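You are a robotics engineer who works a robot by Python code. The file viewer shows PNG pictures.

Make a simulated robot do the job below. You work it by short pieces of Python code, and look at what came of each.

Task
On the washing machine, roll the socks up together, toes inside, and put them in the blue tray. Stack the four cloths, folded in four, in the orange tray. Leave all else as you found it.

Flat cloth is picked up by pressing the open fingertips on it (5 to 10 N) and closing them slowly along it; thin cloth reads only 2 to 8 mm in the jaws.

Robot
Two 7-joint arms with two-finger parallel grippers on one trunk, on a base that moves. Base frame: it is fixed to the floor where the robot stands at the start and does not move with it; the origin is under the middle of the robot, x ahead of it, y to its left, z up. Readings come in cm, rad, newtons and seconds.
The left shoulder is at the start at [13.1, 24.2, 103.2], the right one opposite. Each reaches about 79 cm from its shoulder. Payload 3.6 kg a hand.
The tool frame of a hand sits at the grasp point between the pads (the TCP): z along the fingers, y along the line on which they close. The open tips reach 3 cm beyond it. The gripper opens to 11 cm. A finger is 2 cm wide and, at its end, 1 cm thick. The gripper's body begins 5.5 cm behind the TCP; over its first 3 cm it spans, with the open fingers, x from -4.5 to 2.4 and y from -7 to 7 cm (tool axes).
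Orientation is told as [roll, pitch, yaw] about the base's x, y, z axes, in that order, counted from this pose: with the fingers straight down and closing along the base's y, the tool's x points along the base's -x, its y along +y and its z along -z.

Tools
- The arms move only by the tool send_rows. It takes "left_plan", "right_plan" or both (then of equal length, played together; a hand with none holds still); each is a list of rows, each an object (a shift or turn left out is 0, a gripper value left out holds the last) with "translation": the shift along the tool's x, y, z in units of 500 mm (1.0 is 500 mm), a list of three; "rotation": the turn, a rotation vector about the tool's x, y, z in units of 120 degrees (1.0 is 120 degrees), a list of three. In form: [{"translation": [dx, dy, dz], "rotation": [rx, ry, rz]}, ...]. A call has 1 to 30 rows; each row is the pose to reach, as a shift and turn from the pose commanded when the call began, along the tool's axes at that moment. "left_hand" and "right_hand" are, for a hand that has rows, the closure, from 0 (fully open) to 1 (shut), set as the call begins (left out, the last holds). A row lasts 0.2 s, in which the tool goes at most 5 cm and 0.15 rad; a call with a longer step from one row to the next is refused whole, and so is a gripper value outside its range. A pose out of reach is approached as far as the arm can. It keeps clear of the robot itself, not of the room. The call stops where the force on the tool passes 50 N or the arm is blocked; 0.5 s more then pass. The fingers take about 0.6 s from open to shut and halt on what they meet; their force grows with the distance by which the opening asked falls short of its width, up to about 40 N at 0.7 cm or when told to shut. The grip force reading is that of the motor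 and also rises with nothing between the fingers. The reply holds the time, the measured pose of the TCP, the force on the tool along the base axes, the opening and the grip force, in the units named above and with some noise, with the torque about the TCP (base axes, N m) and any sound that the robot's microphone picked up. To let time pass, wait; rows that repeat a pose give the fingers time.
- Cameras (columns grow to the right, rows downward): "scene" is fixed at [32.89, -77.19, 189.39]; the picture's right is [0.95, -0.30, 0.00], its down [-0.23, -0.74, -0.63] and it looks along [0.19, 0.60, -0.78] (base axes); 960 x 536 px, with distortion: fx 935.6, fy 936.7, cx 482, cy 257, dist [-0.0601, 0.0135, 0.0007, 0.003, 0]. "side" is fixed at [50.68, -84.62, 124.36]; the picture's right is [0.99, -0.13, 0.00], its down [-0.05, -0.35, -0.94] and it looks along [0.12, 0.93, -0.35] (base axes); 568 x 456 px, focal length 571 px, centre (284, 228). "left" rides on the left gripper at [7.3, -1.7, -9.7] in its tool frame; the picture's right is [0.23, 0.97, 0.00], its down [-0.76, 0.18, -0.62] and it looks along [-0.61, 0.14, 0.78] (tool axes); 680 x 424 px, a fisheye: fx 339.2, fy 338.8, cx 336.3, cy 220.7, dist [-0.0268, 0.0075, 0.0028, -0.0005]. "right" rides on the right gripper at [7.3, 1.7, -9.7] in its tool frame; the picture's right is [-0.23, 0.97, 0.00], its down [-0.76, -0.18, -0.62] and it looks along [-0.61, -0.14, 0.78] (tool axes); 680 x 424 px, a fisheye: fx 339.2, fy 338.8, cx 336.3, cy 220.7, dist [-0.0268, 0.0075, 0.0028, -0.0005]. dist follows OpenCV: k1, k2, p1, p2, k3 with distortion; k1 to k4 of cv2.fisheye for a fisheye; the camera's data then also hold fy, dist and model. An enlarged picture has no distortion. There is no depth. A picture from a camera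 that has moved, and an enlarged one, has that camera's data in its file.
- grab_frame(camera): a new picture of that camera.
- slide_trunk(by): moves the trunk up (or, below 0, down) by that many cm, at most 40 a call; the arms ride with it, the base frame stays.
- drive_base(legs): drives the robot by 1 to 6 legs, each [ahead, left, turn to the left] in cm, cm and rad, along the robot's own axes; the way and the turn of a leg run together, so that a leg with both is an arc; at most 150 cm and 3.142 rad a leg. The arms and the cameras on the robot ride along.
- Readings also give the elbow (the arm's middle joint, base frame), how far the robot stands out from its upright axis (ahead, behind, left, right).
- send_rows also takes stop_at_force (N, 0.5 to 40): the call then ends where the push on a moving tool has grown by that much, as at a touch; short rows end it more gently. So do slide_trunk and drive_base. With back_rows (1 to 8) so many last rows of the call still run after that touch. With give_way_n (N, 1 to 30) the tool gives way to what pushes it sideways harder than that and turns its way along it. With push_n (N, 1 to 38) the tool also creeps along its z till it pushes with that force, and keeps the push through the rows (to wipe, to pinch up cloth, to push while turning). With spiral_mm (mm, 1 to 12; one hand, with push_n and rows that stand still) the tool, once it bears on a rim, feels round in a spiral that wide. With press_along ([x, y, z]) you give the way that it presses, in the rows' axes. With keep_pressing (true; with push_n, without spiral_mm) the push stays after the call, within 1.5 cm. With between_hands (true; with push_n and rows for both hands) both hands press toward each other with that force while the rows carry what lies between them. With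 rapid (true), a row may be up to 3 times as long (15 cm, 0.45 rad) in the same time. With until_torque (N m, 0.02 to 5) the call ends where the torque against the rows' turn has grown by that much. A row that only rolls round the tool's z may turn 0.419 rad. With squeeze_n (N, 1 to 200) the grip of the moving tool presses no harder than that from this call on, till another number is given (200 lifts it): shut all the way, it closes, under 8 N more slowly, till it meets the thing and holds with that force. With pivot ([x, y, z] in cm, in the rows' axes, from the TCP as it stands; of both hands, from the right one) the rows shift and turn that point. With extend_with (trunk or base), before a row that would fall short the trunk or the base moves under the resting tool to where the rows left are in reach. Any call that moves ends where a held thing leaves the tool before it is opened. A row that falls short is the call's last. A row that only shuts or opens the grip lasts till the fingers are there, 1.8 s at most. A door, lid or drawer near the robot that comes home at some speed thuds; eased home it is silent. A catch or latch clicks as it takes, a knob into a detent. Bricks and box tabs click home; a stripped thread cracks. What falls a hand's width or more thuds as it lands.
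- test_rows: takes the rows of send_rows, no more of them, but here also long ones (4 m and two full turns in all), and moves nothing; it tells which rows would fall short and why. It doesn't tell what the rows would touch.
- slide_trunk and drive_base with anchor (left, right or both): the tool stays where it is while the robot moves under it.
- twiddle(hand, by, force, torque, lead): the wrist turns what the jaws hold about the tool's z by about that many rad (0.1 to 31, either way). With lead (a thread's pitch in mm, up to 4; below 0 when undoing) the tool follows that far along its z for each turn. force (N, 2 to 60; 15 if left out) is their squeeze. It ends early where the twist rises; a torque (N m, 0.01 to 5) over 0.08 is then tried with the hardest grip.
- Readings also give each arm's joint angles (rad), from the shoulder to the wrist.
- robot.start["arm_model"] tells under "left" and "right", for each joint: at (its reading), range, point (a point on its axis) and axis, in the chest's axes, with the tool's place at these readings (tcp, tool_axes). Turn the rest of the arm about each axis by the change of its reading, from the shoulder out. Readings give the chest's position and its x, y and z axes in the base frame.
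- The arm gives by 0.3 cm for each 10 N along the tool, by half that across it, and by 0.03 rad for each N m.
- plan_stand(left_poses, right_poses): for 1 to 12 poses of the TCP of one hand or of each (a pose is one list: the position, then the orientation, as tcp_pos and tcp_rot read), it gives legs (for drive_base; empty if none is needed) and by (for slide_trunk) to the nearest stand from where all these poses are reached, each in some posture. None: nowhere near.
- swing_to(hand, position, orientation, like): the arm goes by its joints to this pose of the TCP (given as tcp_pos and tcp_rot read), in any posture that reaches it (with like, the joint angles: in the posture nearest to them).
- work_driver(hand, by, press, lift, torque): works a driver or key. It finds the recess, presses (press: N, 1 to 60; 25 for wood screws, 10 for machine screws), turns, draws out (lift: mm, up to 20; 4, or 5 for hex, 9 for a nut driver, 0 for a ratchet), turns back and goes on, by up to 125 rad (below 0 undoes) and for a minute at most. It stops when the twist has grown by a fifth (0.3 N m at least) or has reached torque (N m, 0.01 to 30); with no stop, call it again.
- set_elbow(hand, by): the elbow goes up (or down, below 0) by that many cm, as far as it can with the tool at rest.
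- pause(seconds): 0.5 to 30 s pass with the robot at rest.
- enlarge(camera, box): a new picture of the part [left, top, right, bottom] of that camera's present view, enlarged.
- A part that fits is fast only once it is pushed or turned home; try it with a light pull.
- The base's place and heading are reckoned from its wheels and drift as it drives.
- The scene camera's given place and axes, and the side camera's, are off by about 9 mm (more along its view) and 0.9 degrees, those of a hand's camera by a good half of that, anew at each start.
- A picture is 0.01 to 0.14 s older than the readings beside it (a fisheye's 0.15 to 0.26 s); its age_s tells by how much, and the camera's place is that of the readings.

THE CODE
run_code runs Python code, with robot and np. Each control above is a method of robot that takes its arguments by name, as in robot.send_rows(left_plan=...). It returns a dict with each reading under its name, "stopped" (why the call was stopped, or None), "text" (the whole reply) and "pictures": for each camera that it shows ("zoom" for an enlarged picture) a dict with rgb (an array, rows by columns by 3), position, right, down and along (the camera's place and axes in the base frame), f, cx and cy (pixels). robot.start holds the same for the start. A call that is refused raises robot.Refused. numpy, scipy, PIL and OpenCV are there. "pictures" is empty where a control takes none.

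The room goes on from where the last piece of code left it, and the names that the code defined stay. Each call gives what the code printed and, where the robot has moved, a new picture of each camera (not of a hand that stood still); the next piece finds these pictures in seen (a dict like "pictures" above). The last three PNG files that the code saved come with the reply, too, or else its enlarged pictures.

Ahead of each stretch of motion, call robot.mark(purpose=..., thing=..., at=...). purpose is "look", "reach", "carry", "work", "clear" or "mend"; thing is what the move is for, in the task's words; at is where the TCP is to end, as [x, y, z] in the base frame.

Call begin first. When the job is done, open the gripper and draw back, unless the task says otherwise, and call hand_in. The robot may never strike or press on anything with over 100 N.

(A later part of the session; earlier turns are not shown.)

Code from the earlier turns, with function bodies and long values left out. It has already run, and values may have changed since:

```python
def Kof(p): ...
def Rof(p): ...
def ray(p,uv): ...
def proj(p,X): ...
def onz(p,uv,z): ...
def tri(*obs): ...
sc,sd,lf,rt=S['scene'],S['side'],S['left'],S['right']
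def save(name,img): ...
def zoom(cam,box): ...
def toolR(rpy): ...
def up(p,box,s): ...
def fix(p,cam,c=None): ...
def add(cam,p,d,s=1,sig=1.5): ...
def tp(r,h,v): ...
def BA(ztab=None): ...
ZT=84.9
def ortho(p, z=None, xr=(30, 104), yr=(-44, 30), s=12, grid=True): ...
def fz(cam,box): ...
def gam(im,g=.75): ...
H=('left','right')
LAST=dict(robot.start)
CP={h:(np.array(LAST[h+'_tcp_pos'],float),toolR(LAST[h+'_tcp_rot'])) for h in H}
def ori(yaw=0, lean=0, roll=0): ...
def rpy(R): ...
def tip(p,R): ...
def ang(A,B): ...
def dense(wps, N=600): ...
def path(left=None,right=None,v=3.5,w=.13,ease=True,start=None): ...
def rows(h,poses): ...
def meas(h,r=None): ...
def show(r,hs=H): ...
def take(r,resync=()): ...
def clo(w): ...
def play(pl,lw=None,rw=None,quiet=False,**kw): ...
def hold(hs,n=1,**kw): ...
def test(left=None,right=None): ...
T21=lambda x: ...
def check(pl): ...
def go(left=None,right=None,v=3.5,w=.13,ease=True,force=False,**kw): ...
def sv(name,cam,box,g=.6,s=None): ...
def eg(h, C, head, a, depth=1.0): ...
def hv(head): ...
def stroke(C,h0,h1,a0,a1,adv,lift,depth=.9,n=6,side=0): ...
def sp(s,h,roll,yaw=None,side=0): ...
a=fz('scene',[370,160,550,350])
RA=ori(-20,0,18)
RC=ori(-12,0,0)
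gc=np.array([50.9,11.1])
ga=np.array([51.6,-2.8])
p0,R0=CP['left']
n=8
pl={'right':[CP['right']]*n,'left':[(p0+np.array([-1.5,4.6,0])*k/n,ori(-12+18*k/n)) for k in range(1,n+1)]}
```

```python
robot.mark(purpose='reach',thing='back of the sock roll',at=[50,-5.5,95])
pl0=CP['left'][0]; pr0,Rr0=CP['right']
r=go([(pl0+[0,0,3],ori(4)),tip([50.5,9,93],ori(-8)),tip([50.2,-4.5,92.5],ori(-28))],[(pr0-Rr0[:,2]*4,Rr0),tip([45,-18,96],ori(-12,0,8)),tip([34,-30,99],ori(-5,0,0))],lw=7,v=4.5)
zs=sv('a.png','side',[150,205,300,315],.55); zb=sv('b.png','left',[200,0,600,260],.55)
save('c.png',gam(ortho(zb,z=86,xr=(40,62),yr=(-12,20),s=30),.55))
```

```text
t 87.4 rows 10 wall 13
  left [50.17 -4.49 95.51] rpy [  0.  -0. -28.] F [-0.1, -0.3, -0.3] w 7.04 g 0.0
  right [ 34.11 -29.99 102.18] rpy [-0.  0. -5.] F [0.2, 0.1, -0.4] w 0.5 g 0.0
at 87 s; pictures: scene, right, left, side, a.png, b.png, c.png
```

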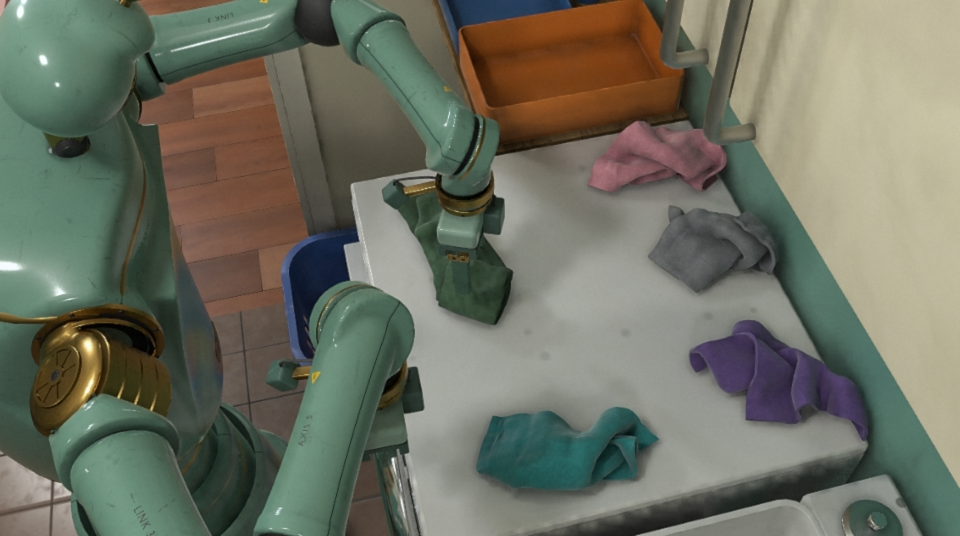

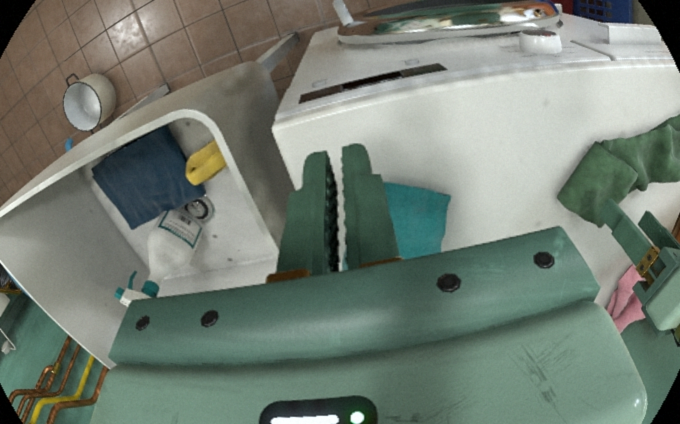

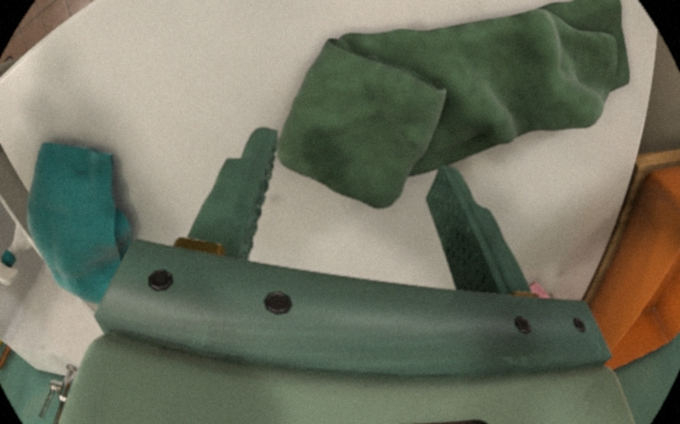

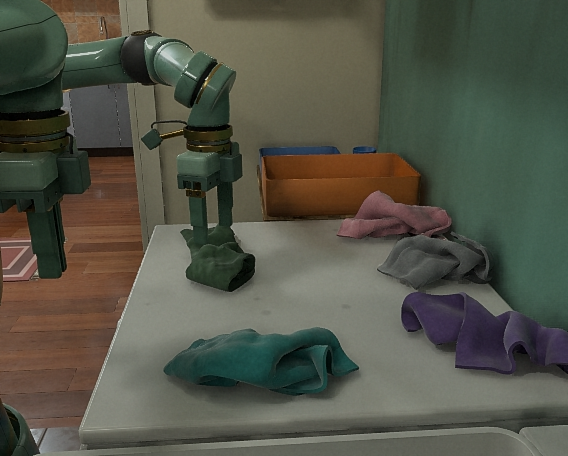

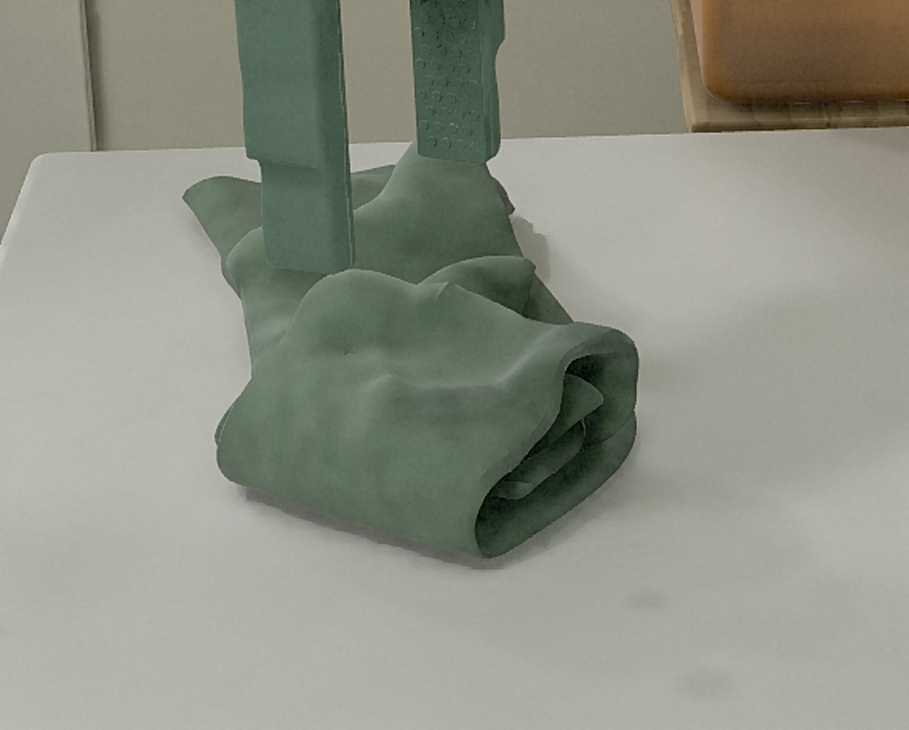

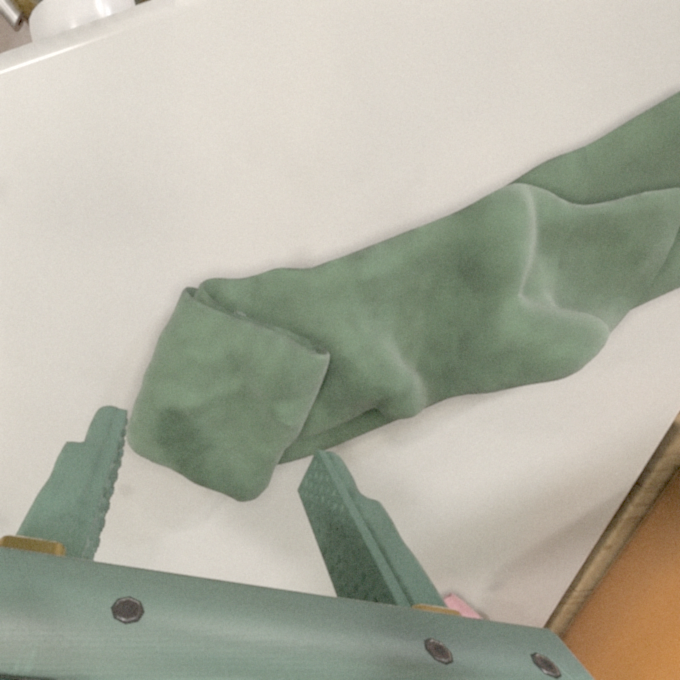

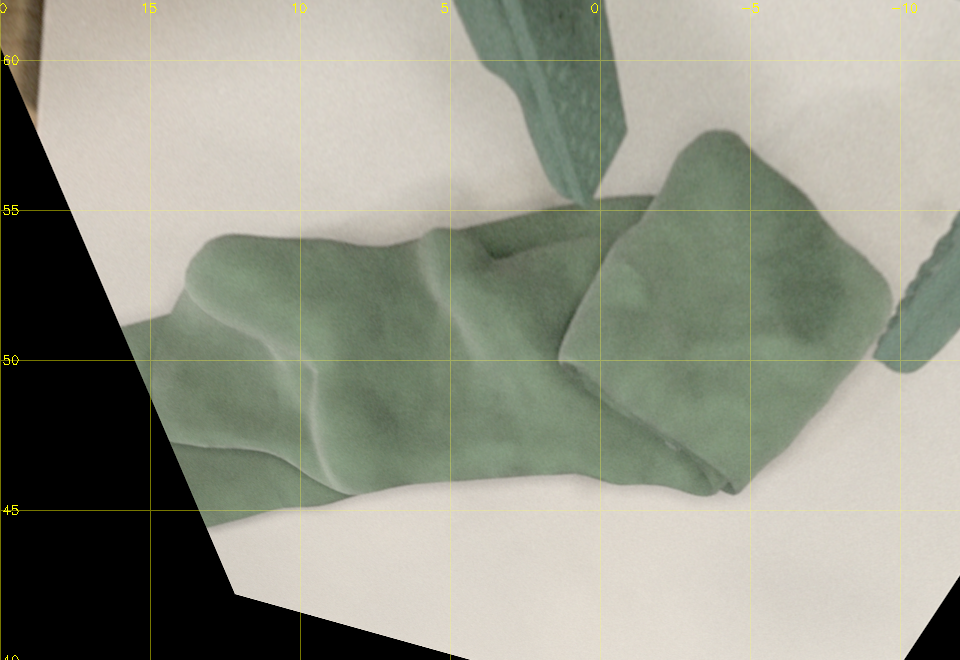

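```python
S0=np.array([48.95,-7.0]); uf=hv(53)[:2]; YF=-37
robot.mark(purpose='reach',thing='back of the sock roll',at=sp(1.6,1,7)[0].tolist())
r=go(left=[sp(1.4,4,6),sp(1.6,1.15,7)],lw=5,v=2.5)
r=hold(['left'],3,push_n=3)
p,R=meas('left'); print('tips',p+3*R[:,2])
r=hold(['left'],3,lw=0,push_n=3,squeeze_n=15)
zs=sv('a.png','side',[150,205,300,315],.55); zb=sv('b.png','left',[200,0,600,260],.55)
```

```text
t 88.7 rows 4 wall 6
  left [49.65 -6.03 89.14] rpy [  7.  -0. -37.] F [-0.2, 0.2, 0.5] w 5.05 g 0.2
t 89.5 rows 3 wall 8
  left [49.7  -6.02 88.93] rpy [  7.  -0. -37.] F [-0.4, -0.1, 1.9] w 5.05 g 0.3
tips [49.93 -5.73 85.95]
t 93.6 rows 3 wall 47
  left [49.64 -6.02 89.07] rpy [  7.  -0. -37.] F [0.1, 0.8, 3.9] w 0.84 g 13.3
at 94 s; pictures: scene, left, side, a.png, b.png
```

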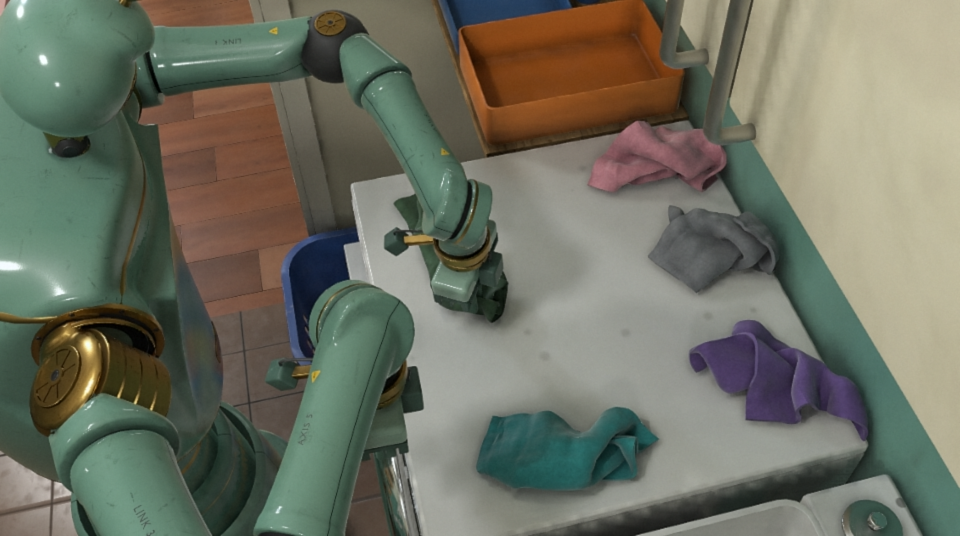

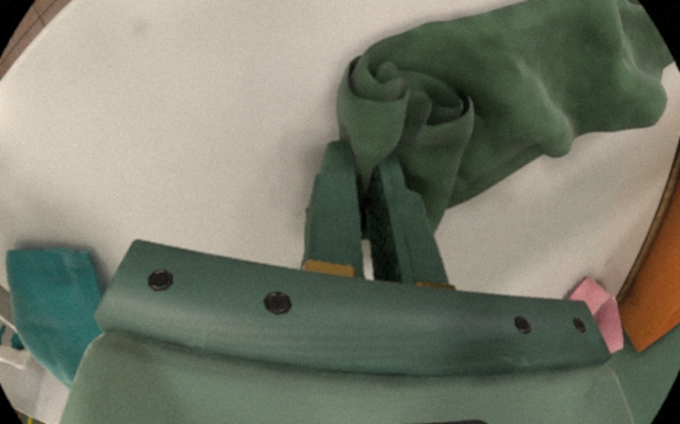

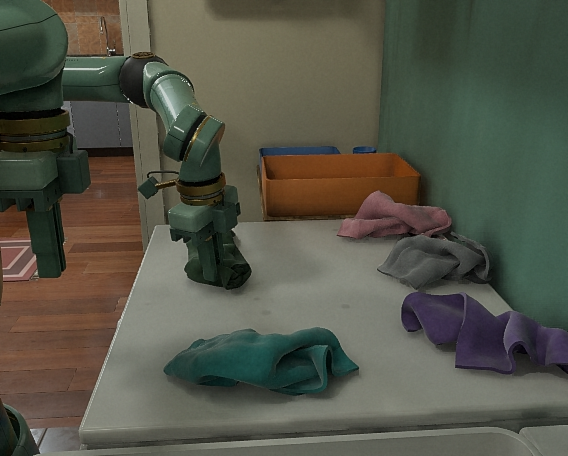

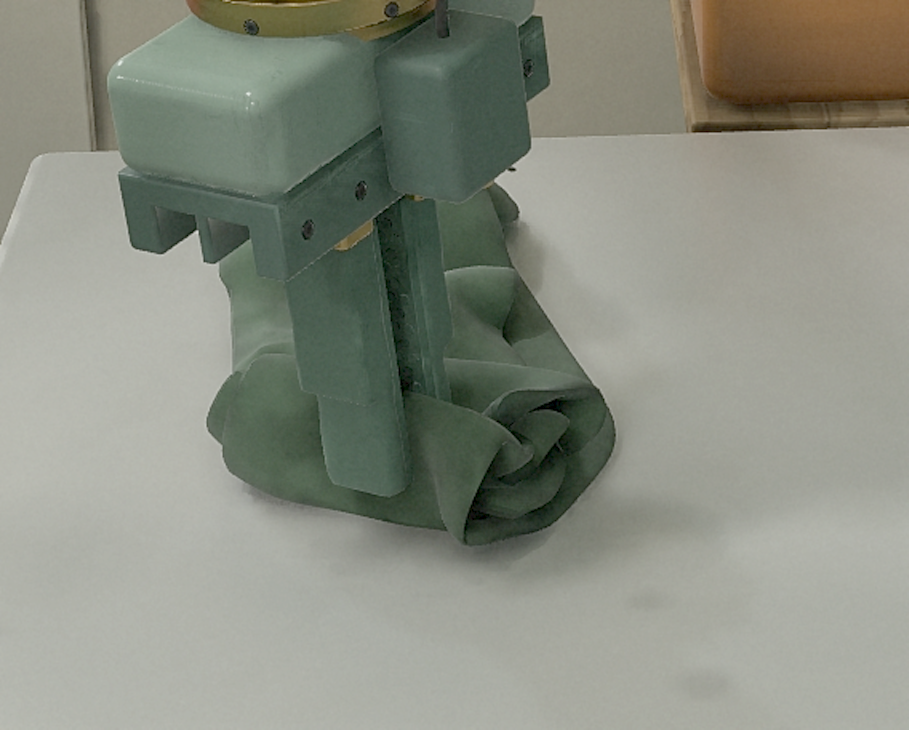

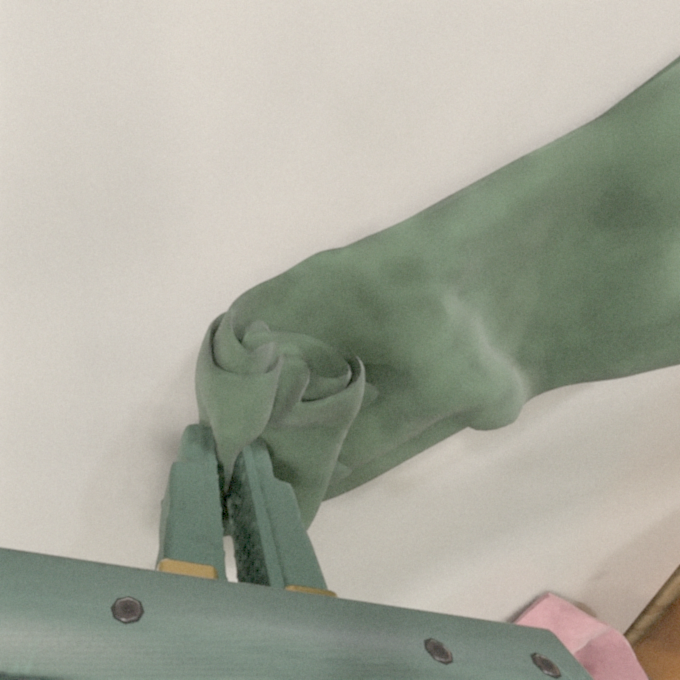

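```python
def tq(x,y,h,yaw,roll,lean=0): return tip([x,y,ZT+h],ori(yaw,lean,roll))
W=[tq(50.3,-4.6,3.4,-30,-4),tq(50.7,-2.0,5.9,-15,-20),tq(50.6,1.5,6.2,-3,-37),tq(50.2,4.2,5.0,3,-48),tq(50.0,5.6,3.5,5,-55)]
robot.mark(purpose='work',thing='roll the socks, toes inside',at=W[-1][0].tolist())
r=go(left=W,v=1.7,w=.11,squeeze_n=20)
zs=sv('a.png','side',[150,195,300,305],.55); zb=sv('b.png','left',[200,0,600,260],.55)
```

```text
t 97.3 rows 14 wall 37
  left [49.85  8.16 90.08] rpy [-55.  -0.   5.] F [0.0, -0.2, -0.5] w 0.65 g 22.9
at 98 s; pictures: scene, left, side, a.png, b.png
```

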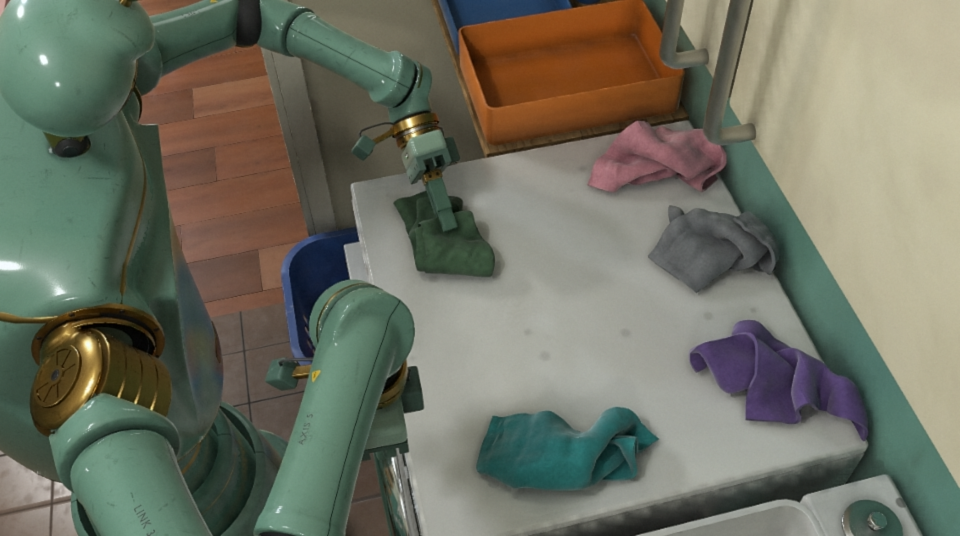

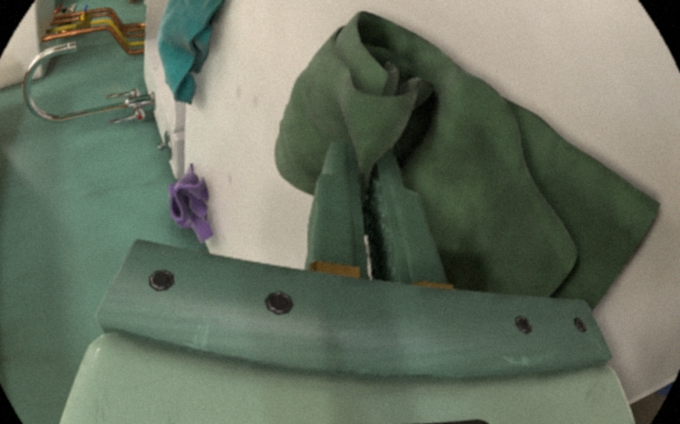

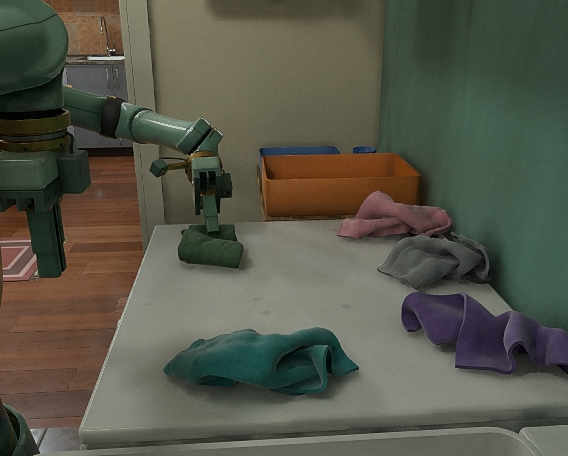

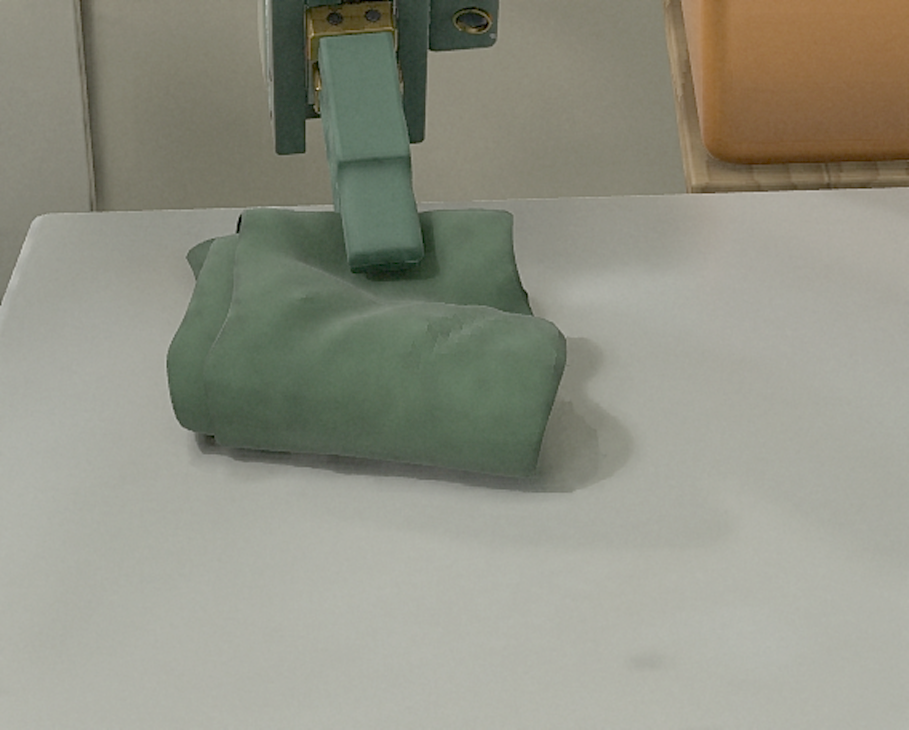

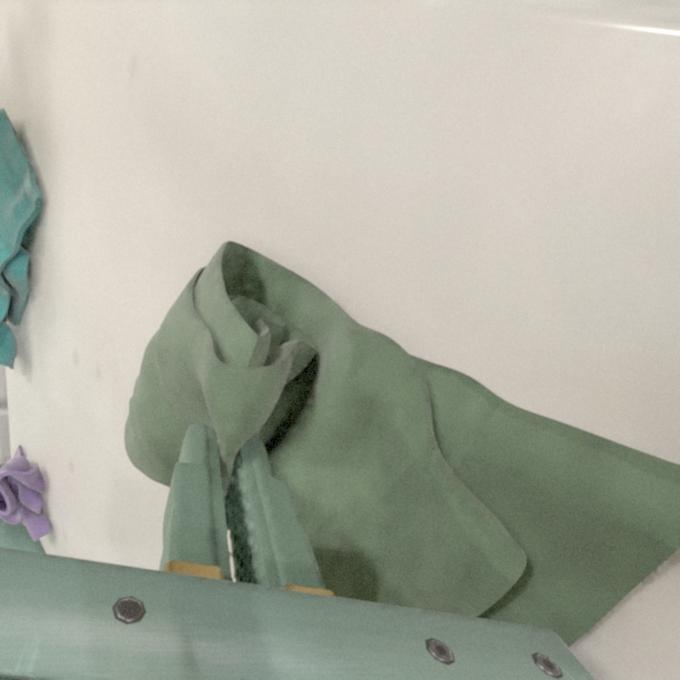

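```python
robot.mark(purpose='reach',thing='back of the sock roll',at=[50,1.5,95])
r=go(left=[tq(49.95,6.5,3.6,5,-54)],lw=2.4,v=.3,ease=False,squeeze_n=200)
r=go(left=[tq(49.8,9.0,4.6,5,-45),tq(49.8,8,8.5,2,-25),tq(50.2,2.5,8.5,-3,0)],v=3,w=.148)
zs=sv('a.png','side',[150,195,300,305],.55); zb=sv('b.png','left',[200,0,600,260],.55)
save('c.png',gam(ortho(zb,z=86,xr=(40,62),yr=(-8,20),s=30),.55))
```

```text
t 99.5 rows 3 wall 9
  left [49.83  8.92 90.2 ] rpy [-54.   0.   5.] F [0.1, -0.1, -0.5] w 2.36 g 0.1
t 101.7 rows 8 wall 18
  left [50.18  2.61 96.4 ] rpy [-0. -0. -3.] F [0.3, 0.1, 0.1] w 2.36 g 0.1
at 102 s; pictures: scene, left, side, a.png, b.png, c.png
```

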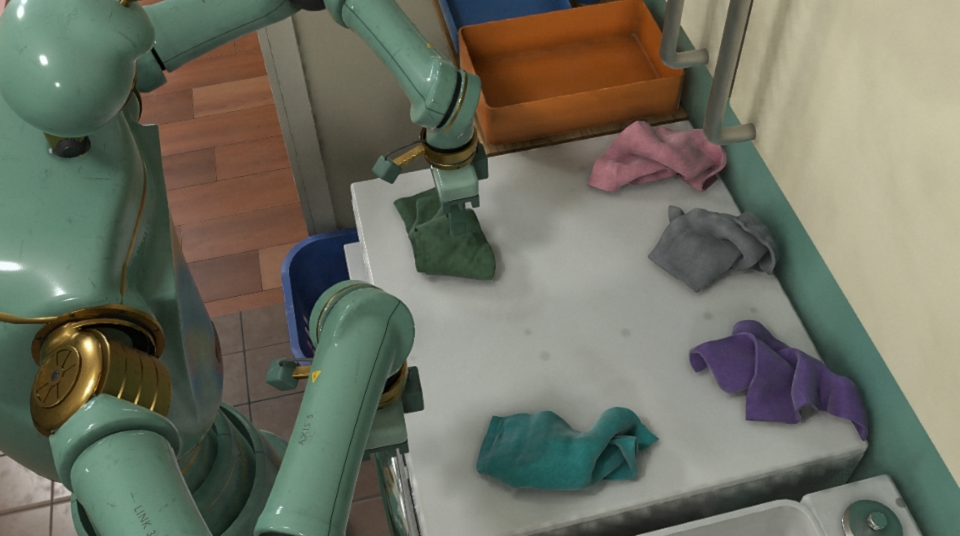

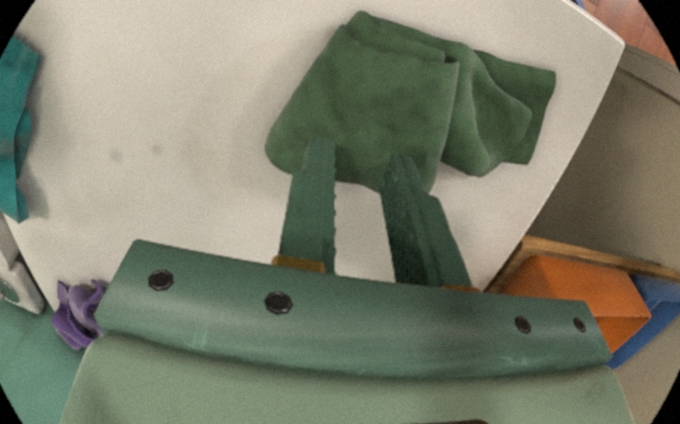

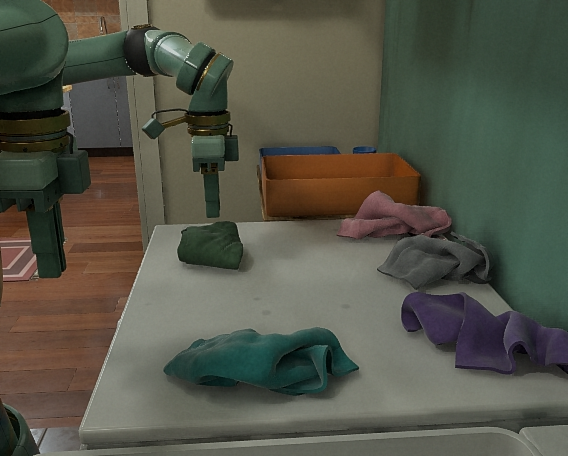

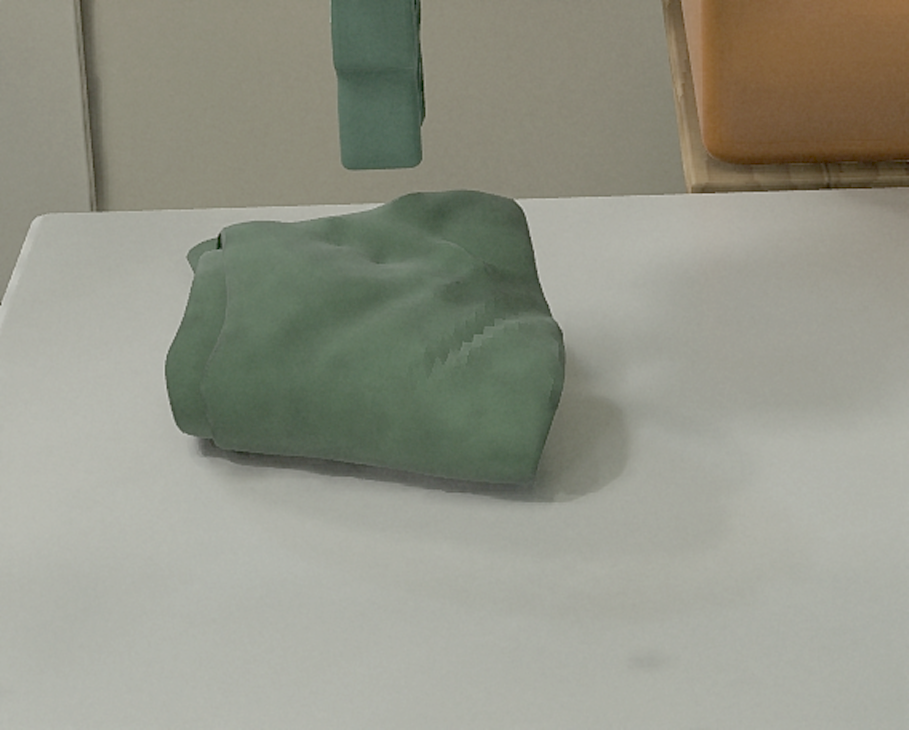

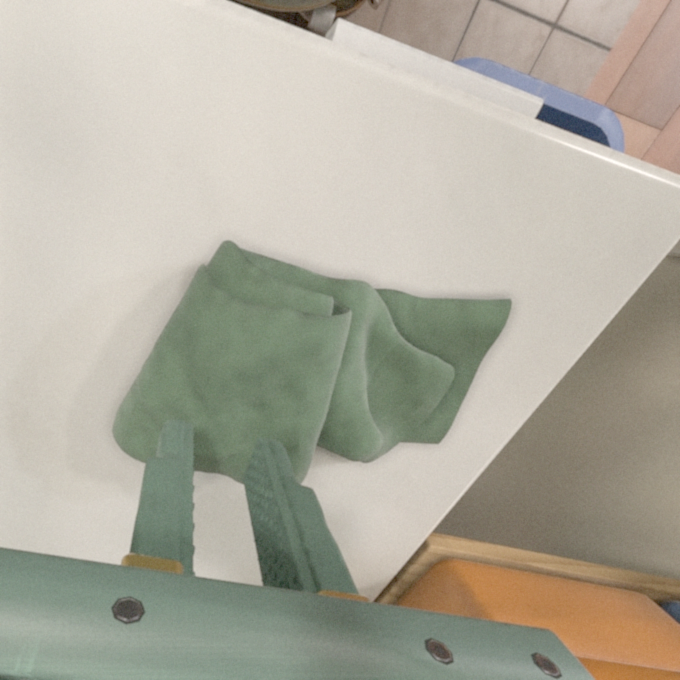

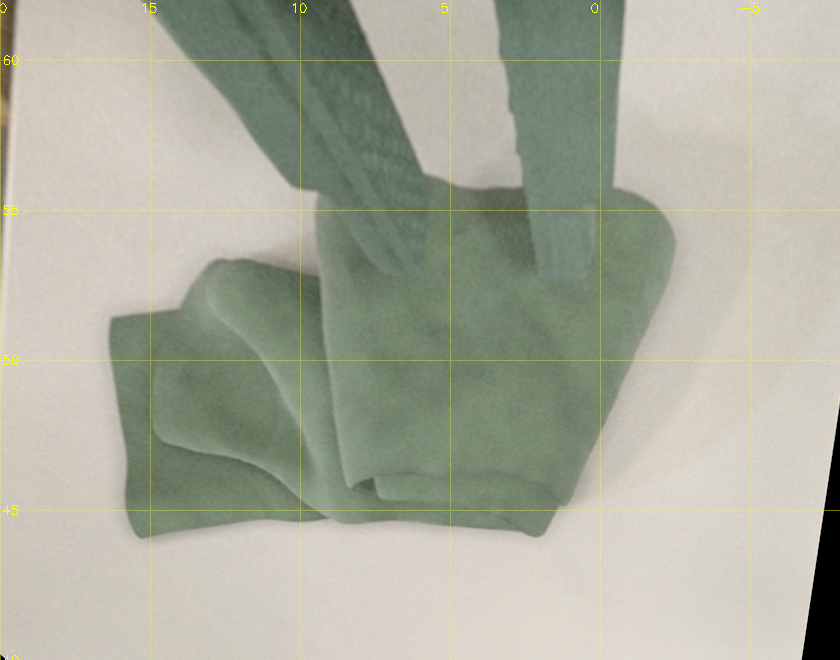

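```python
r=go(left=[tq(49.6,1.3,4.6,-12,6),tq(49.7,1.6,1.4,-13,8)],lw=5.8,v=2.5)
r=hold(['left'],3,push_n=3)
p,R=meas('left'); print('tips',p+3*R[:,2])
r=hold(['left'],3,lw=0,push_n=3,squeeze_n=15)
zs=sv('a.png','side',[150,195,300,305],.55); zb=sv('b.png','left',[200,0,600,260],.55)
```

```text
t 103.0 rows 5 wall 11
  left [49.62  1.22 89.32] rpy [  8.  -0. -13.] F [-0.9, -0.3, 2.6] w 5.74 g 0.2
t 103.8 rows 3 wall 16
  left [49.65  1.21 89.27] rpy [  8.   0. -13.] F [-1.2, 0.0, 2.9] w 5.74 g 0.2
tips [49.74  1.61 86.3 ]
t 108.8 rows 3 wall 136
  left [49.61  1.16 89.44] rpy [  8.  -0. -13.] F [0.6, -0.1, 4.0] w 1.05 g 13.1
at 109 s; pictures: scene, left, side, a.png, b.png
```

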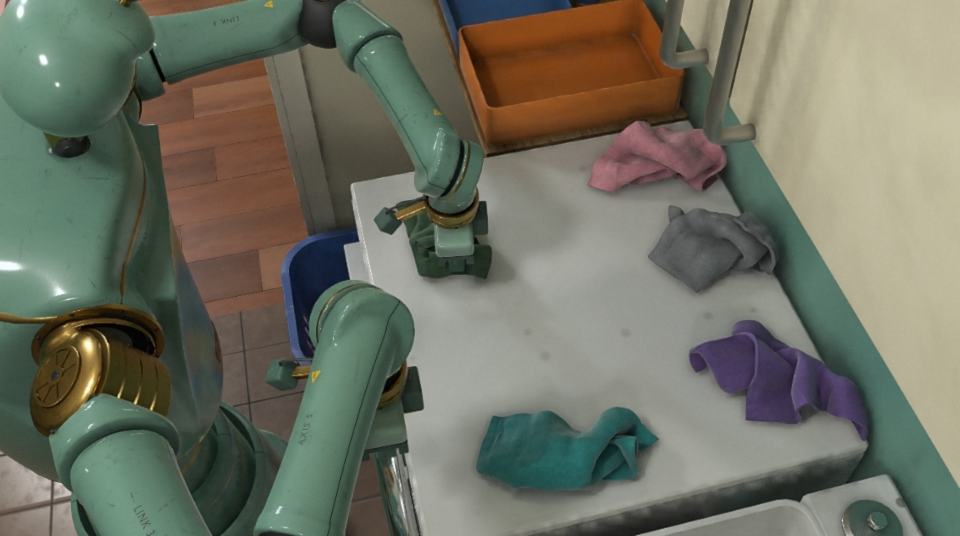

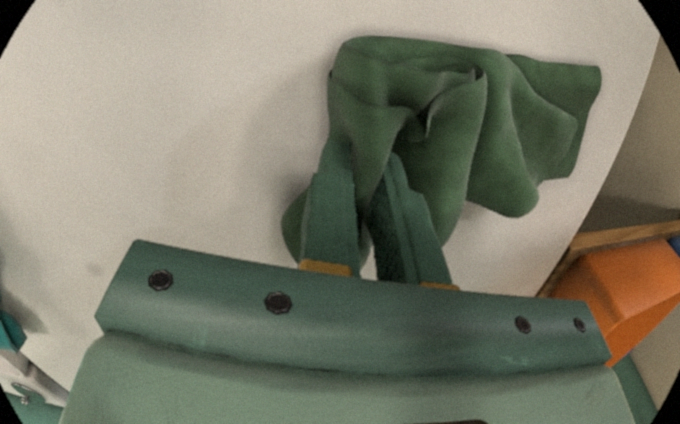

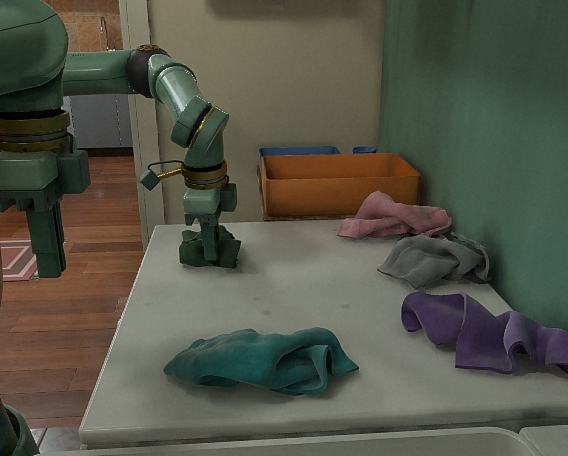

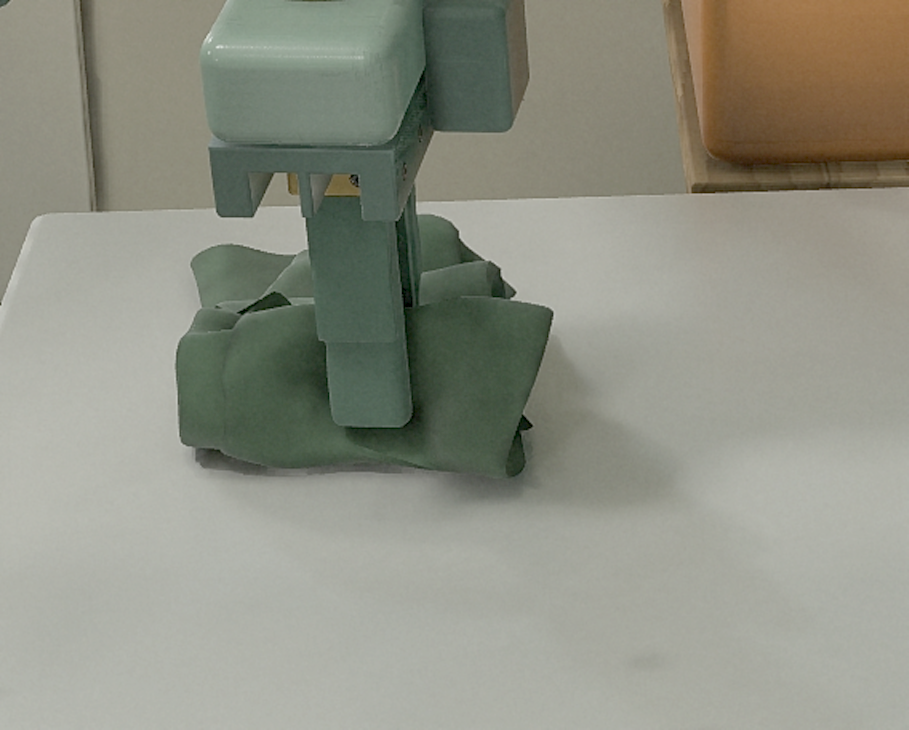

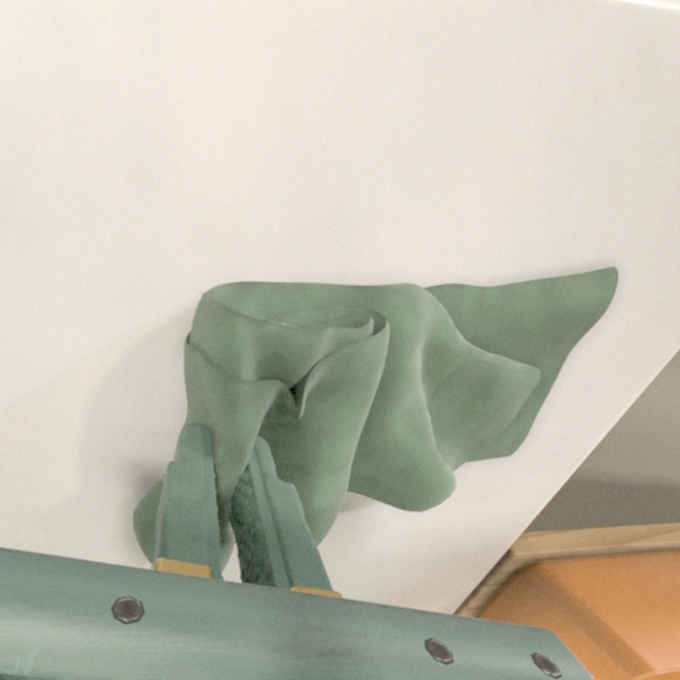

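```python
W=[tq(49.7,2.6,3.8,-10,-4),tq(49.6,5.0,6.0,-5,-20),tq(49.4,8.2,6.5,-1,-38),tq(49.2,10.8,5.5,2,-50),tq(49.1,12.2,4.0,3,-60)]
robot.mark(purpose='work',thing='roll the socks, toes inside',at=W[-1][0].tolist())
r=go(left=W,v=1.7,w=.11,squeeze_n=20)
zs=sv('a.png','side',[150,180,300,290],.55); zb=sv('b.png','left',[200,0,600,260],.55)
```

```text
t 111.9 rows 13 wall 83
  left [49.05 14.83 90.37] rpy [-60.  -0.   3.] F [0.5, 0.1, 0.0] w 0.93 g 17.4
at 112 s; pictures: scene, left, side, a.png, b.png
```

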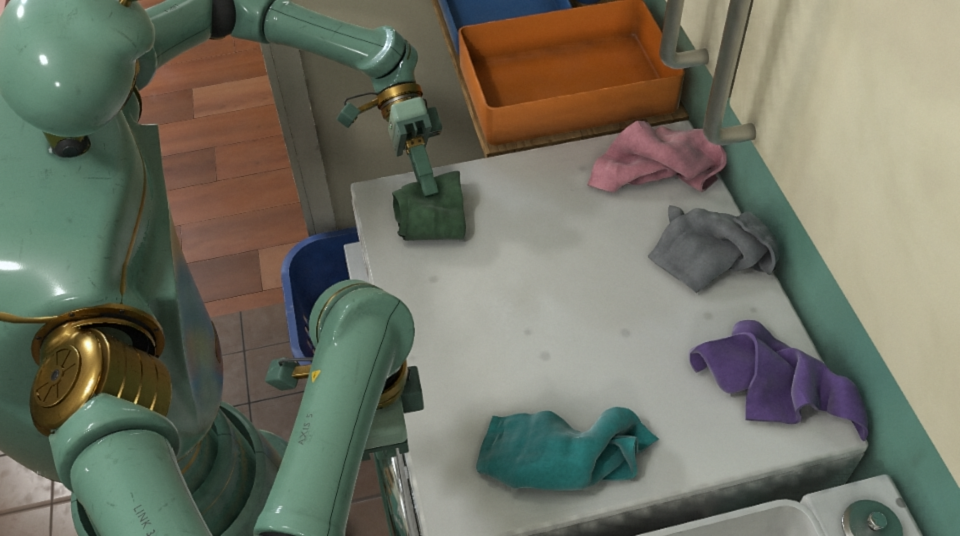

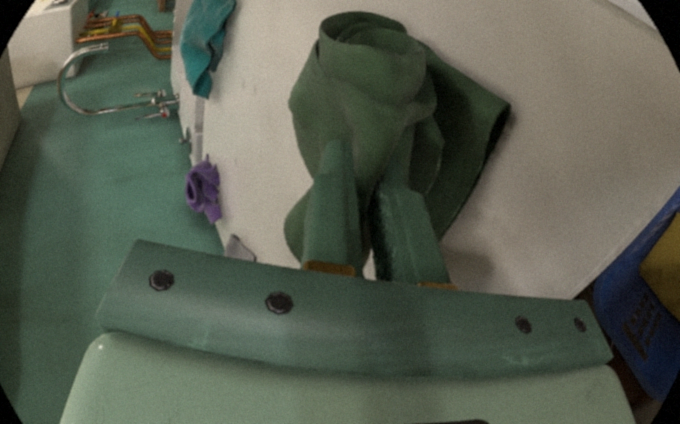

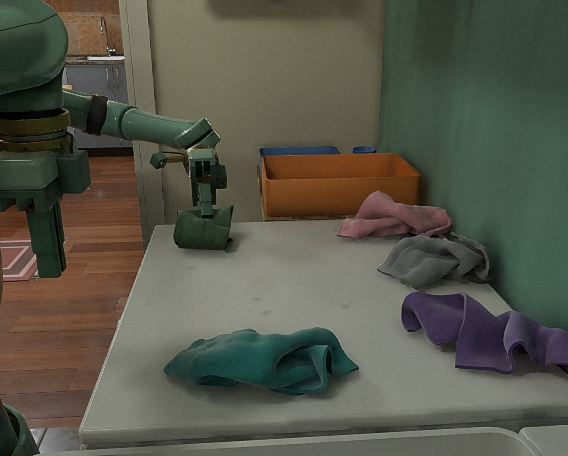

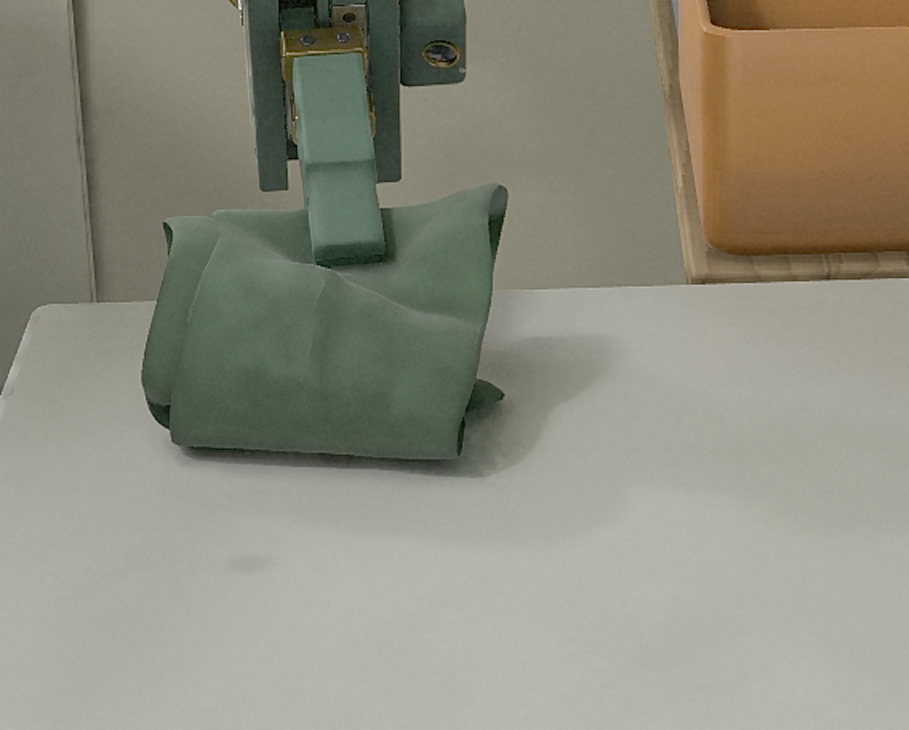

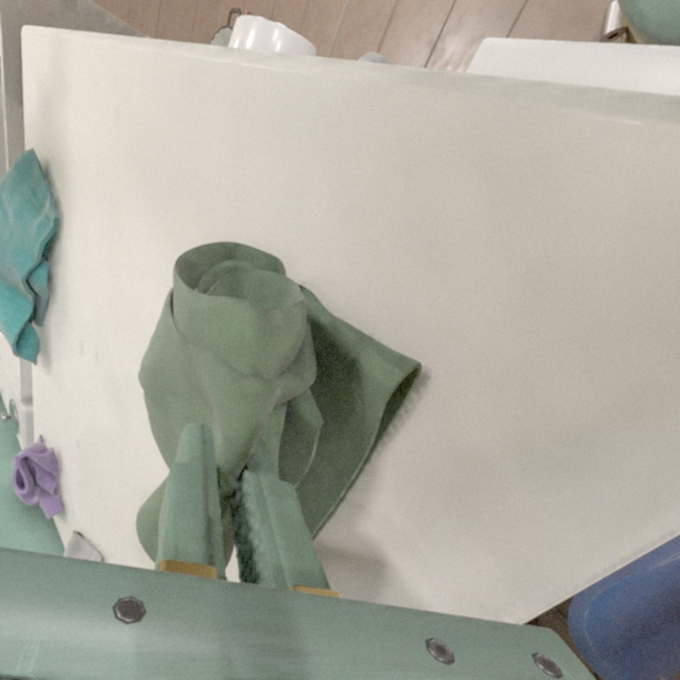

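```python
z1=sv('a.png','side',[245,135,390,175],.6); z2=sv('b.png','scene',[425,0,625,60],.7)
for z in(90.5,91.3,92.2):
    print(z,onz(fix(sd,'side'),[(259.5,148.5),(338,146.5),(341,153),(365,148),(261,156.5),(397,153)],z)[:,:2].round(1).tolist())
    print('  ',onz(fix(sc,'scene'),[(441,0),(456,25),(567,0),(571,8)],z)[:,:2].round(1).tolist())
print(LAST['left_joint angles'])
for yw,rl in[(100,-30),(90,-35),(110,-30)]:
    print(yw,rl,check(path(left=[tq(49,12,16,10,-35),tq(60,36,21,60,-30),tq(72,54,18,yw,rl),tq(72,54,4,yw,rl)])))
```

```text
90.5 [[62.7, 58.7], [83.1, 58.0], [82.3, 50.9], [89.6, 55.3], [62.3, 50.3], [96.0, 48.9]]
   [[61.7, 54.2], [62.3, 46.8], [82.2, 47.5], [82.1, 45.2]]
91.3 [[62.4, 55.3], [82.3, 54.6], [81.6, 47.7], [88.6, 52.0], [62.0, 47.1], [94.9, 45.8]]
   [[61.5, 53.2], [62.1, 45.8], [81.8, 46.5], [81.7, 44.2]]
92.2 [[62.1, 51.5], [81.5, 50.8], [80.7, 44.1], [87.6, 48.3], [61.7, 43.5], [93.7, 42.2]]
   [[61.2, 52.0], [61.8, 44.7], [81.3, 45.4], [81.2, 43.1]]
[1.121, 0.988, -1.154, 1.794, 2.398, -1.009, 0.679]
100 -30 None
90 -35 None
110 -30 None
at 112 s; pictures: scene, side, a.png, b.png
```

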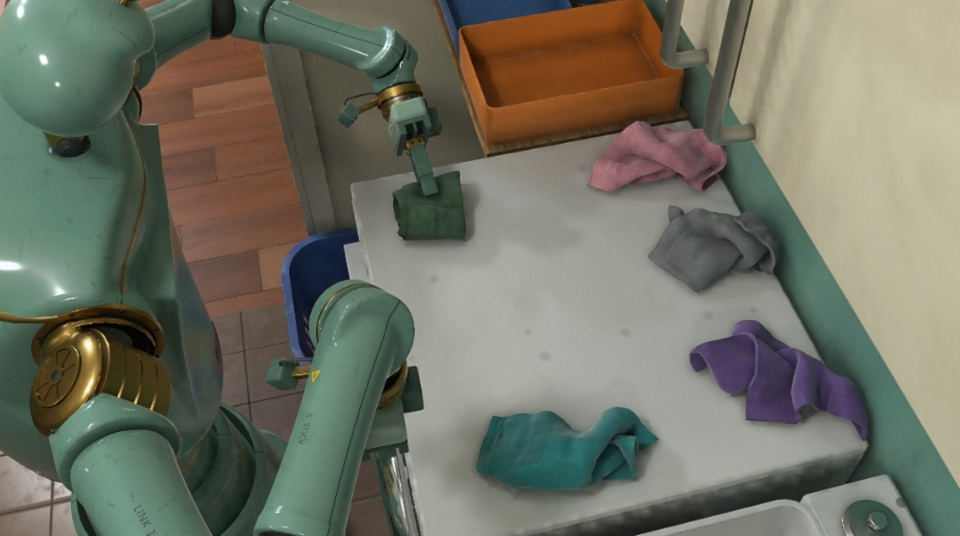

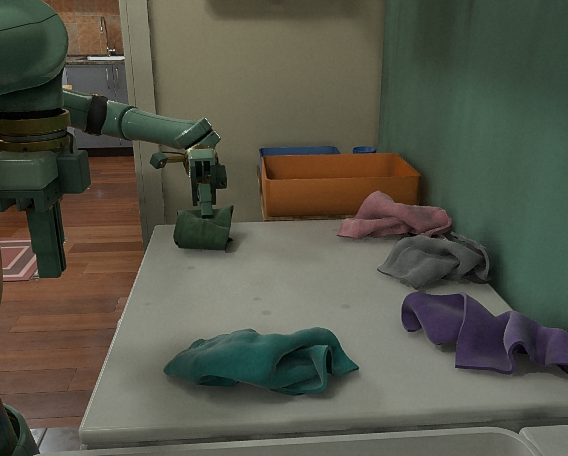

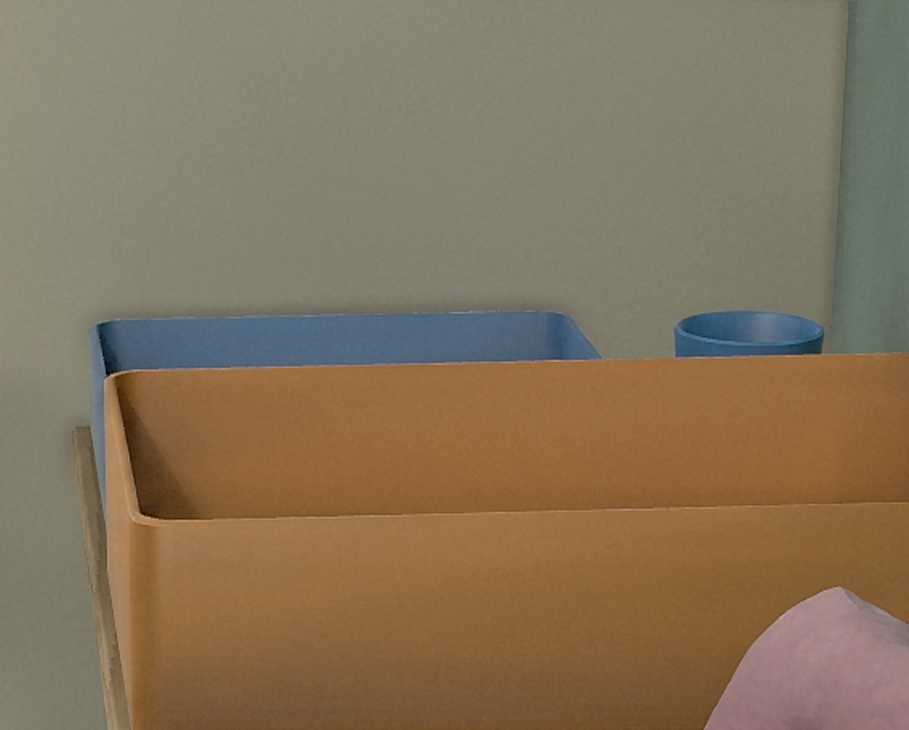

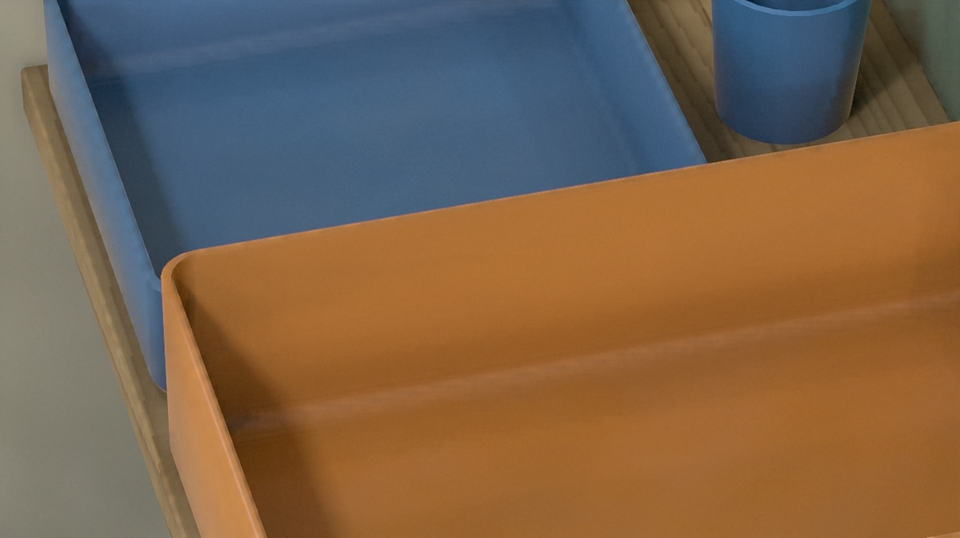

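```python
print('shelf far corner',*tri((z1,np.array((74,428))/1.6),(z2,(22,69))))
print('cup rim front',*tri((z1,np.array((750,345))/1.6),(z2,(795,15))))
for z in(84.5,85,85.5):
    print(z,'blue floor far edge',onz(z2,[(88,85),(560,8),(175,260),(640,170)],z)[:,:2].round(1).tolist(),'blue base corner',onz(z2,[(160,390)],z)[:,:2].round(1).tolist())
for z in(90,90.5,91): print(z,'blue rim near corner',onz(z2,[(157,283)],z)[:,:2].round(1).tolist(),'far rim',onz(z1,np.array([(92,323),(560,311)])/1.6,z)[:,:2].round(1).tolist())
# wall behind the shelf: corner of the room in the side view
print(onz(z1,np.array([(832,350)])/1.6,90))
```

```text
shelf far corner [62.52 67.   83.94] [0.05 0.05]
cup rim front [88.71 52.97 90.04] [0.16 0.16]
84.5 blue floor far edge [[64.5, 64.4], [83.2, 63.5], [64.8, 53.2], [82.8, 53.0]] blue base corner [[62.3, 46.3]]
85 blue floor far edge [[64.3, 63.8], [82.9, 62.8], [64.7, 52.6], [82.6, 52.3]] blue base corner [[62.2, 45.7]]
85.5 blue floor far edge [[64.2, 63.1], [82.7, 62.1], [64.5, 52.0], [82.3, 51.7]] blue base corner [[62.0, 45.1]]
90 blue rim near corner [[62.2, 45.3]] far rim [[62.9, 61.0], [82.6, 60.3]]
90.5 blue rim near corner [[62.0, 44.7]] far rim [[62.8, 58.9], [82.2, 58.2]]
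91 blue rim near corner [[61.9, 44.1]] far rim [[62.6, 56.8], [81.7, 56.1]]
[[92.   51.99 90.  ]]
at 112 s; pictures: none, as the robot has not moved
```

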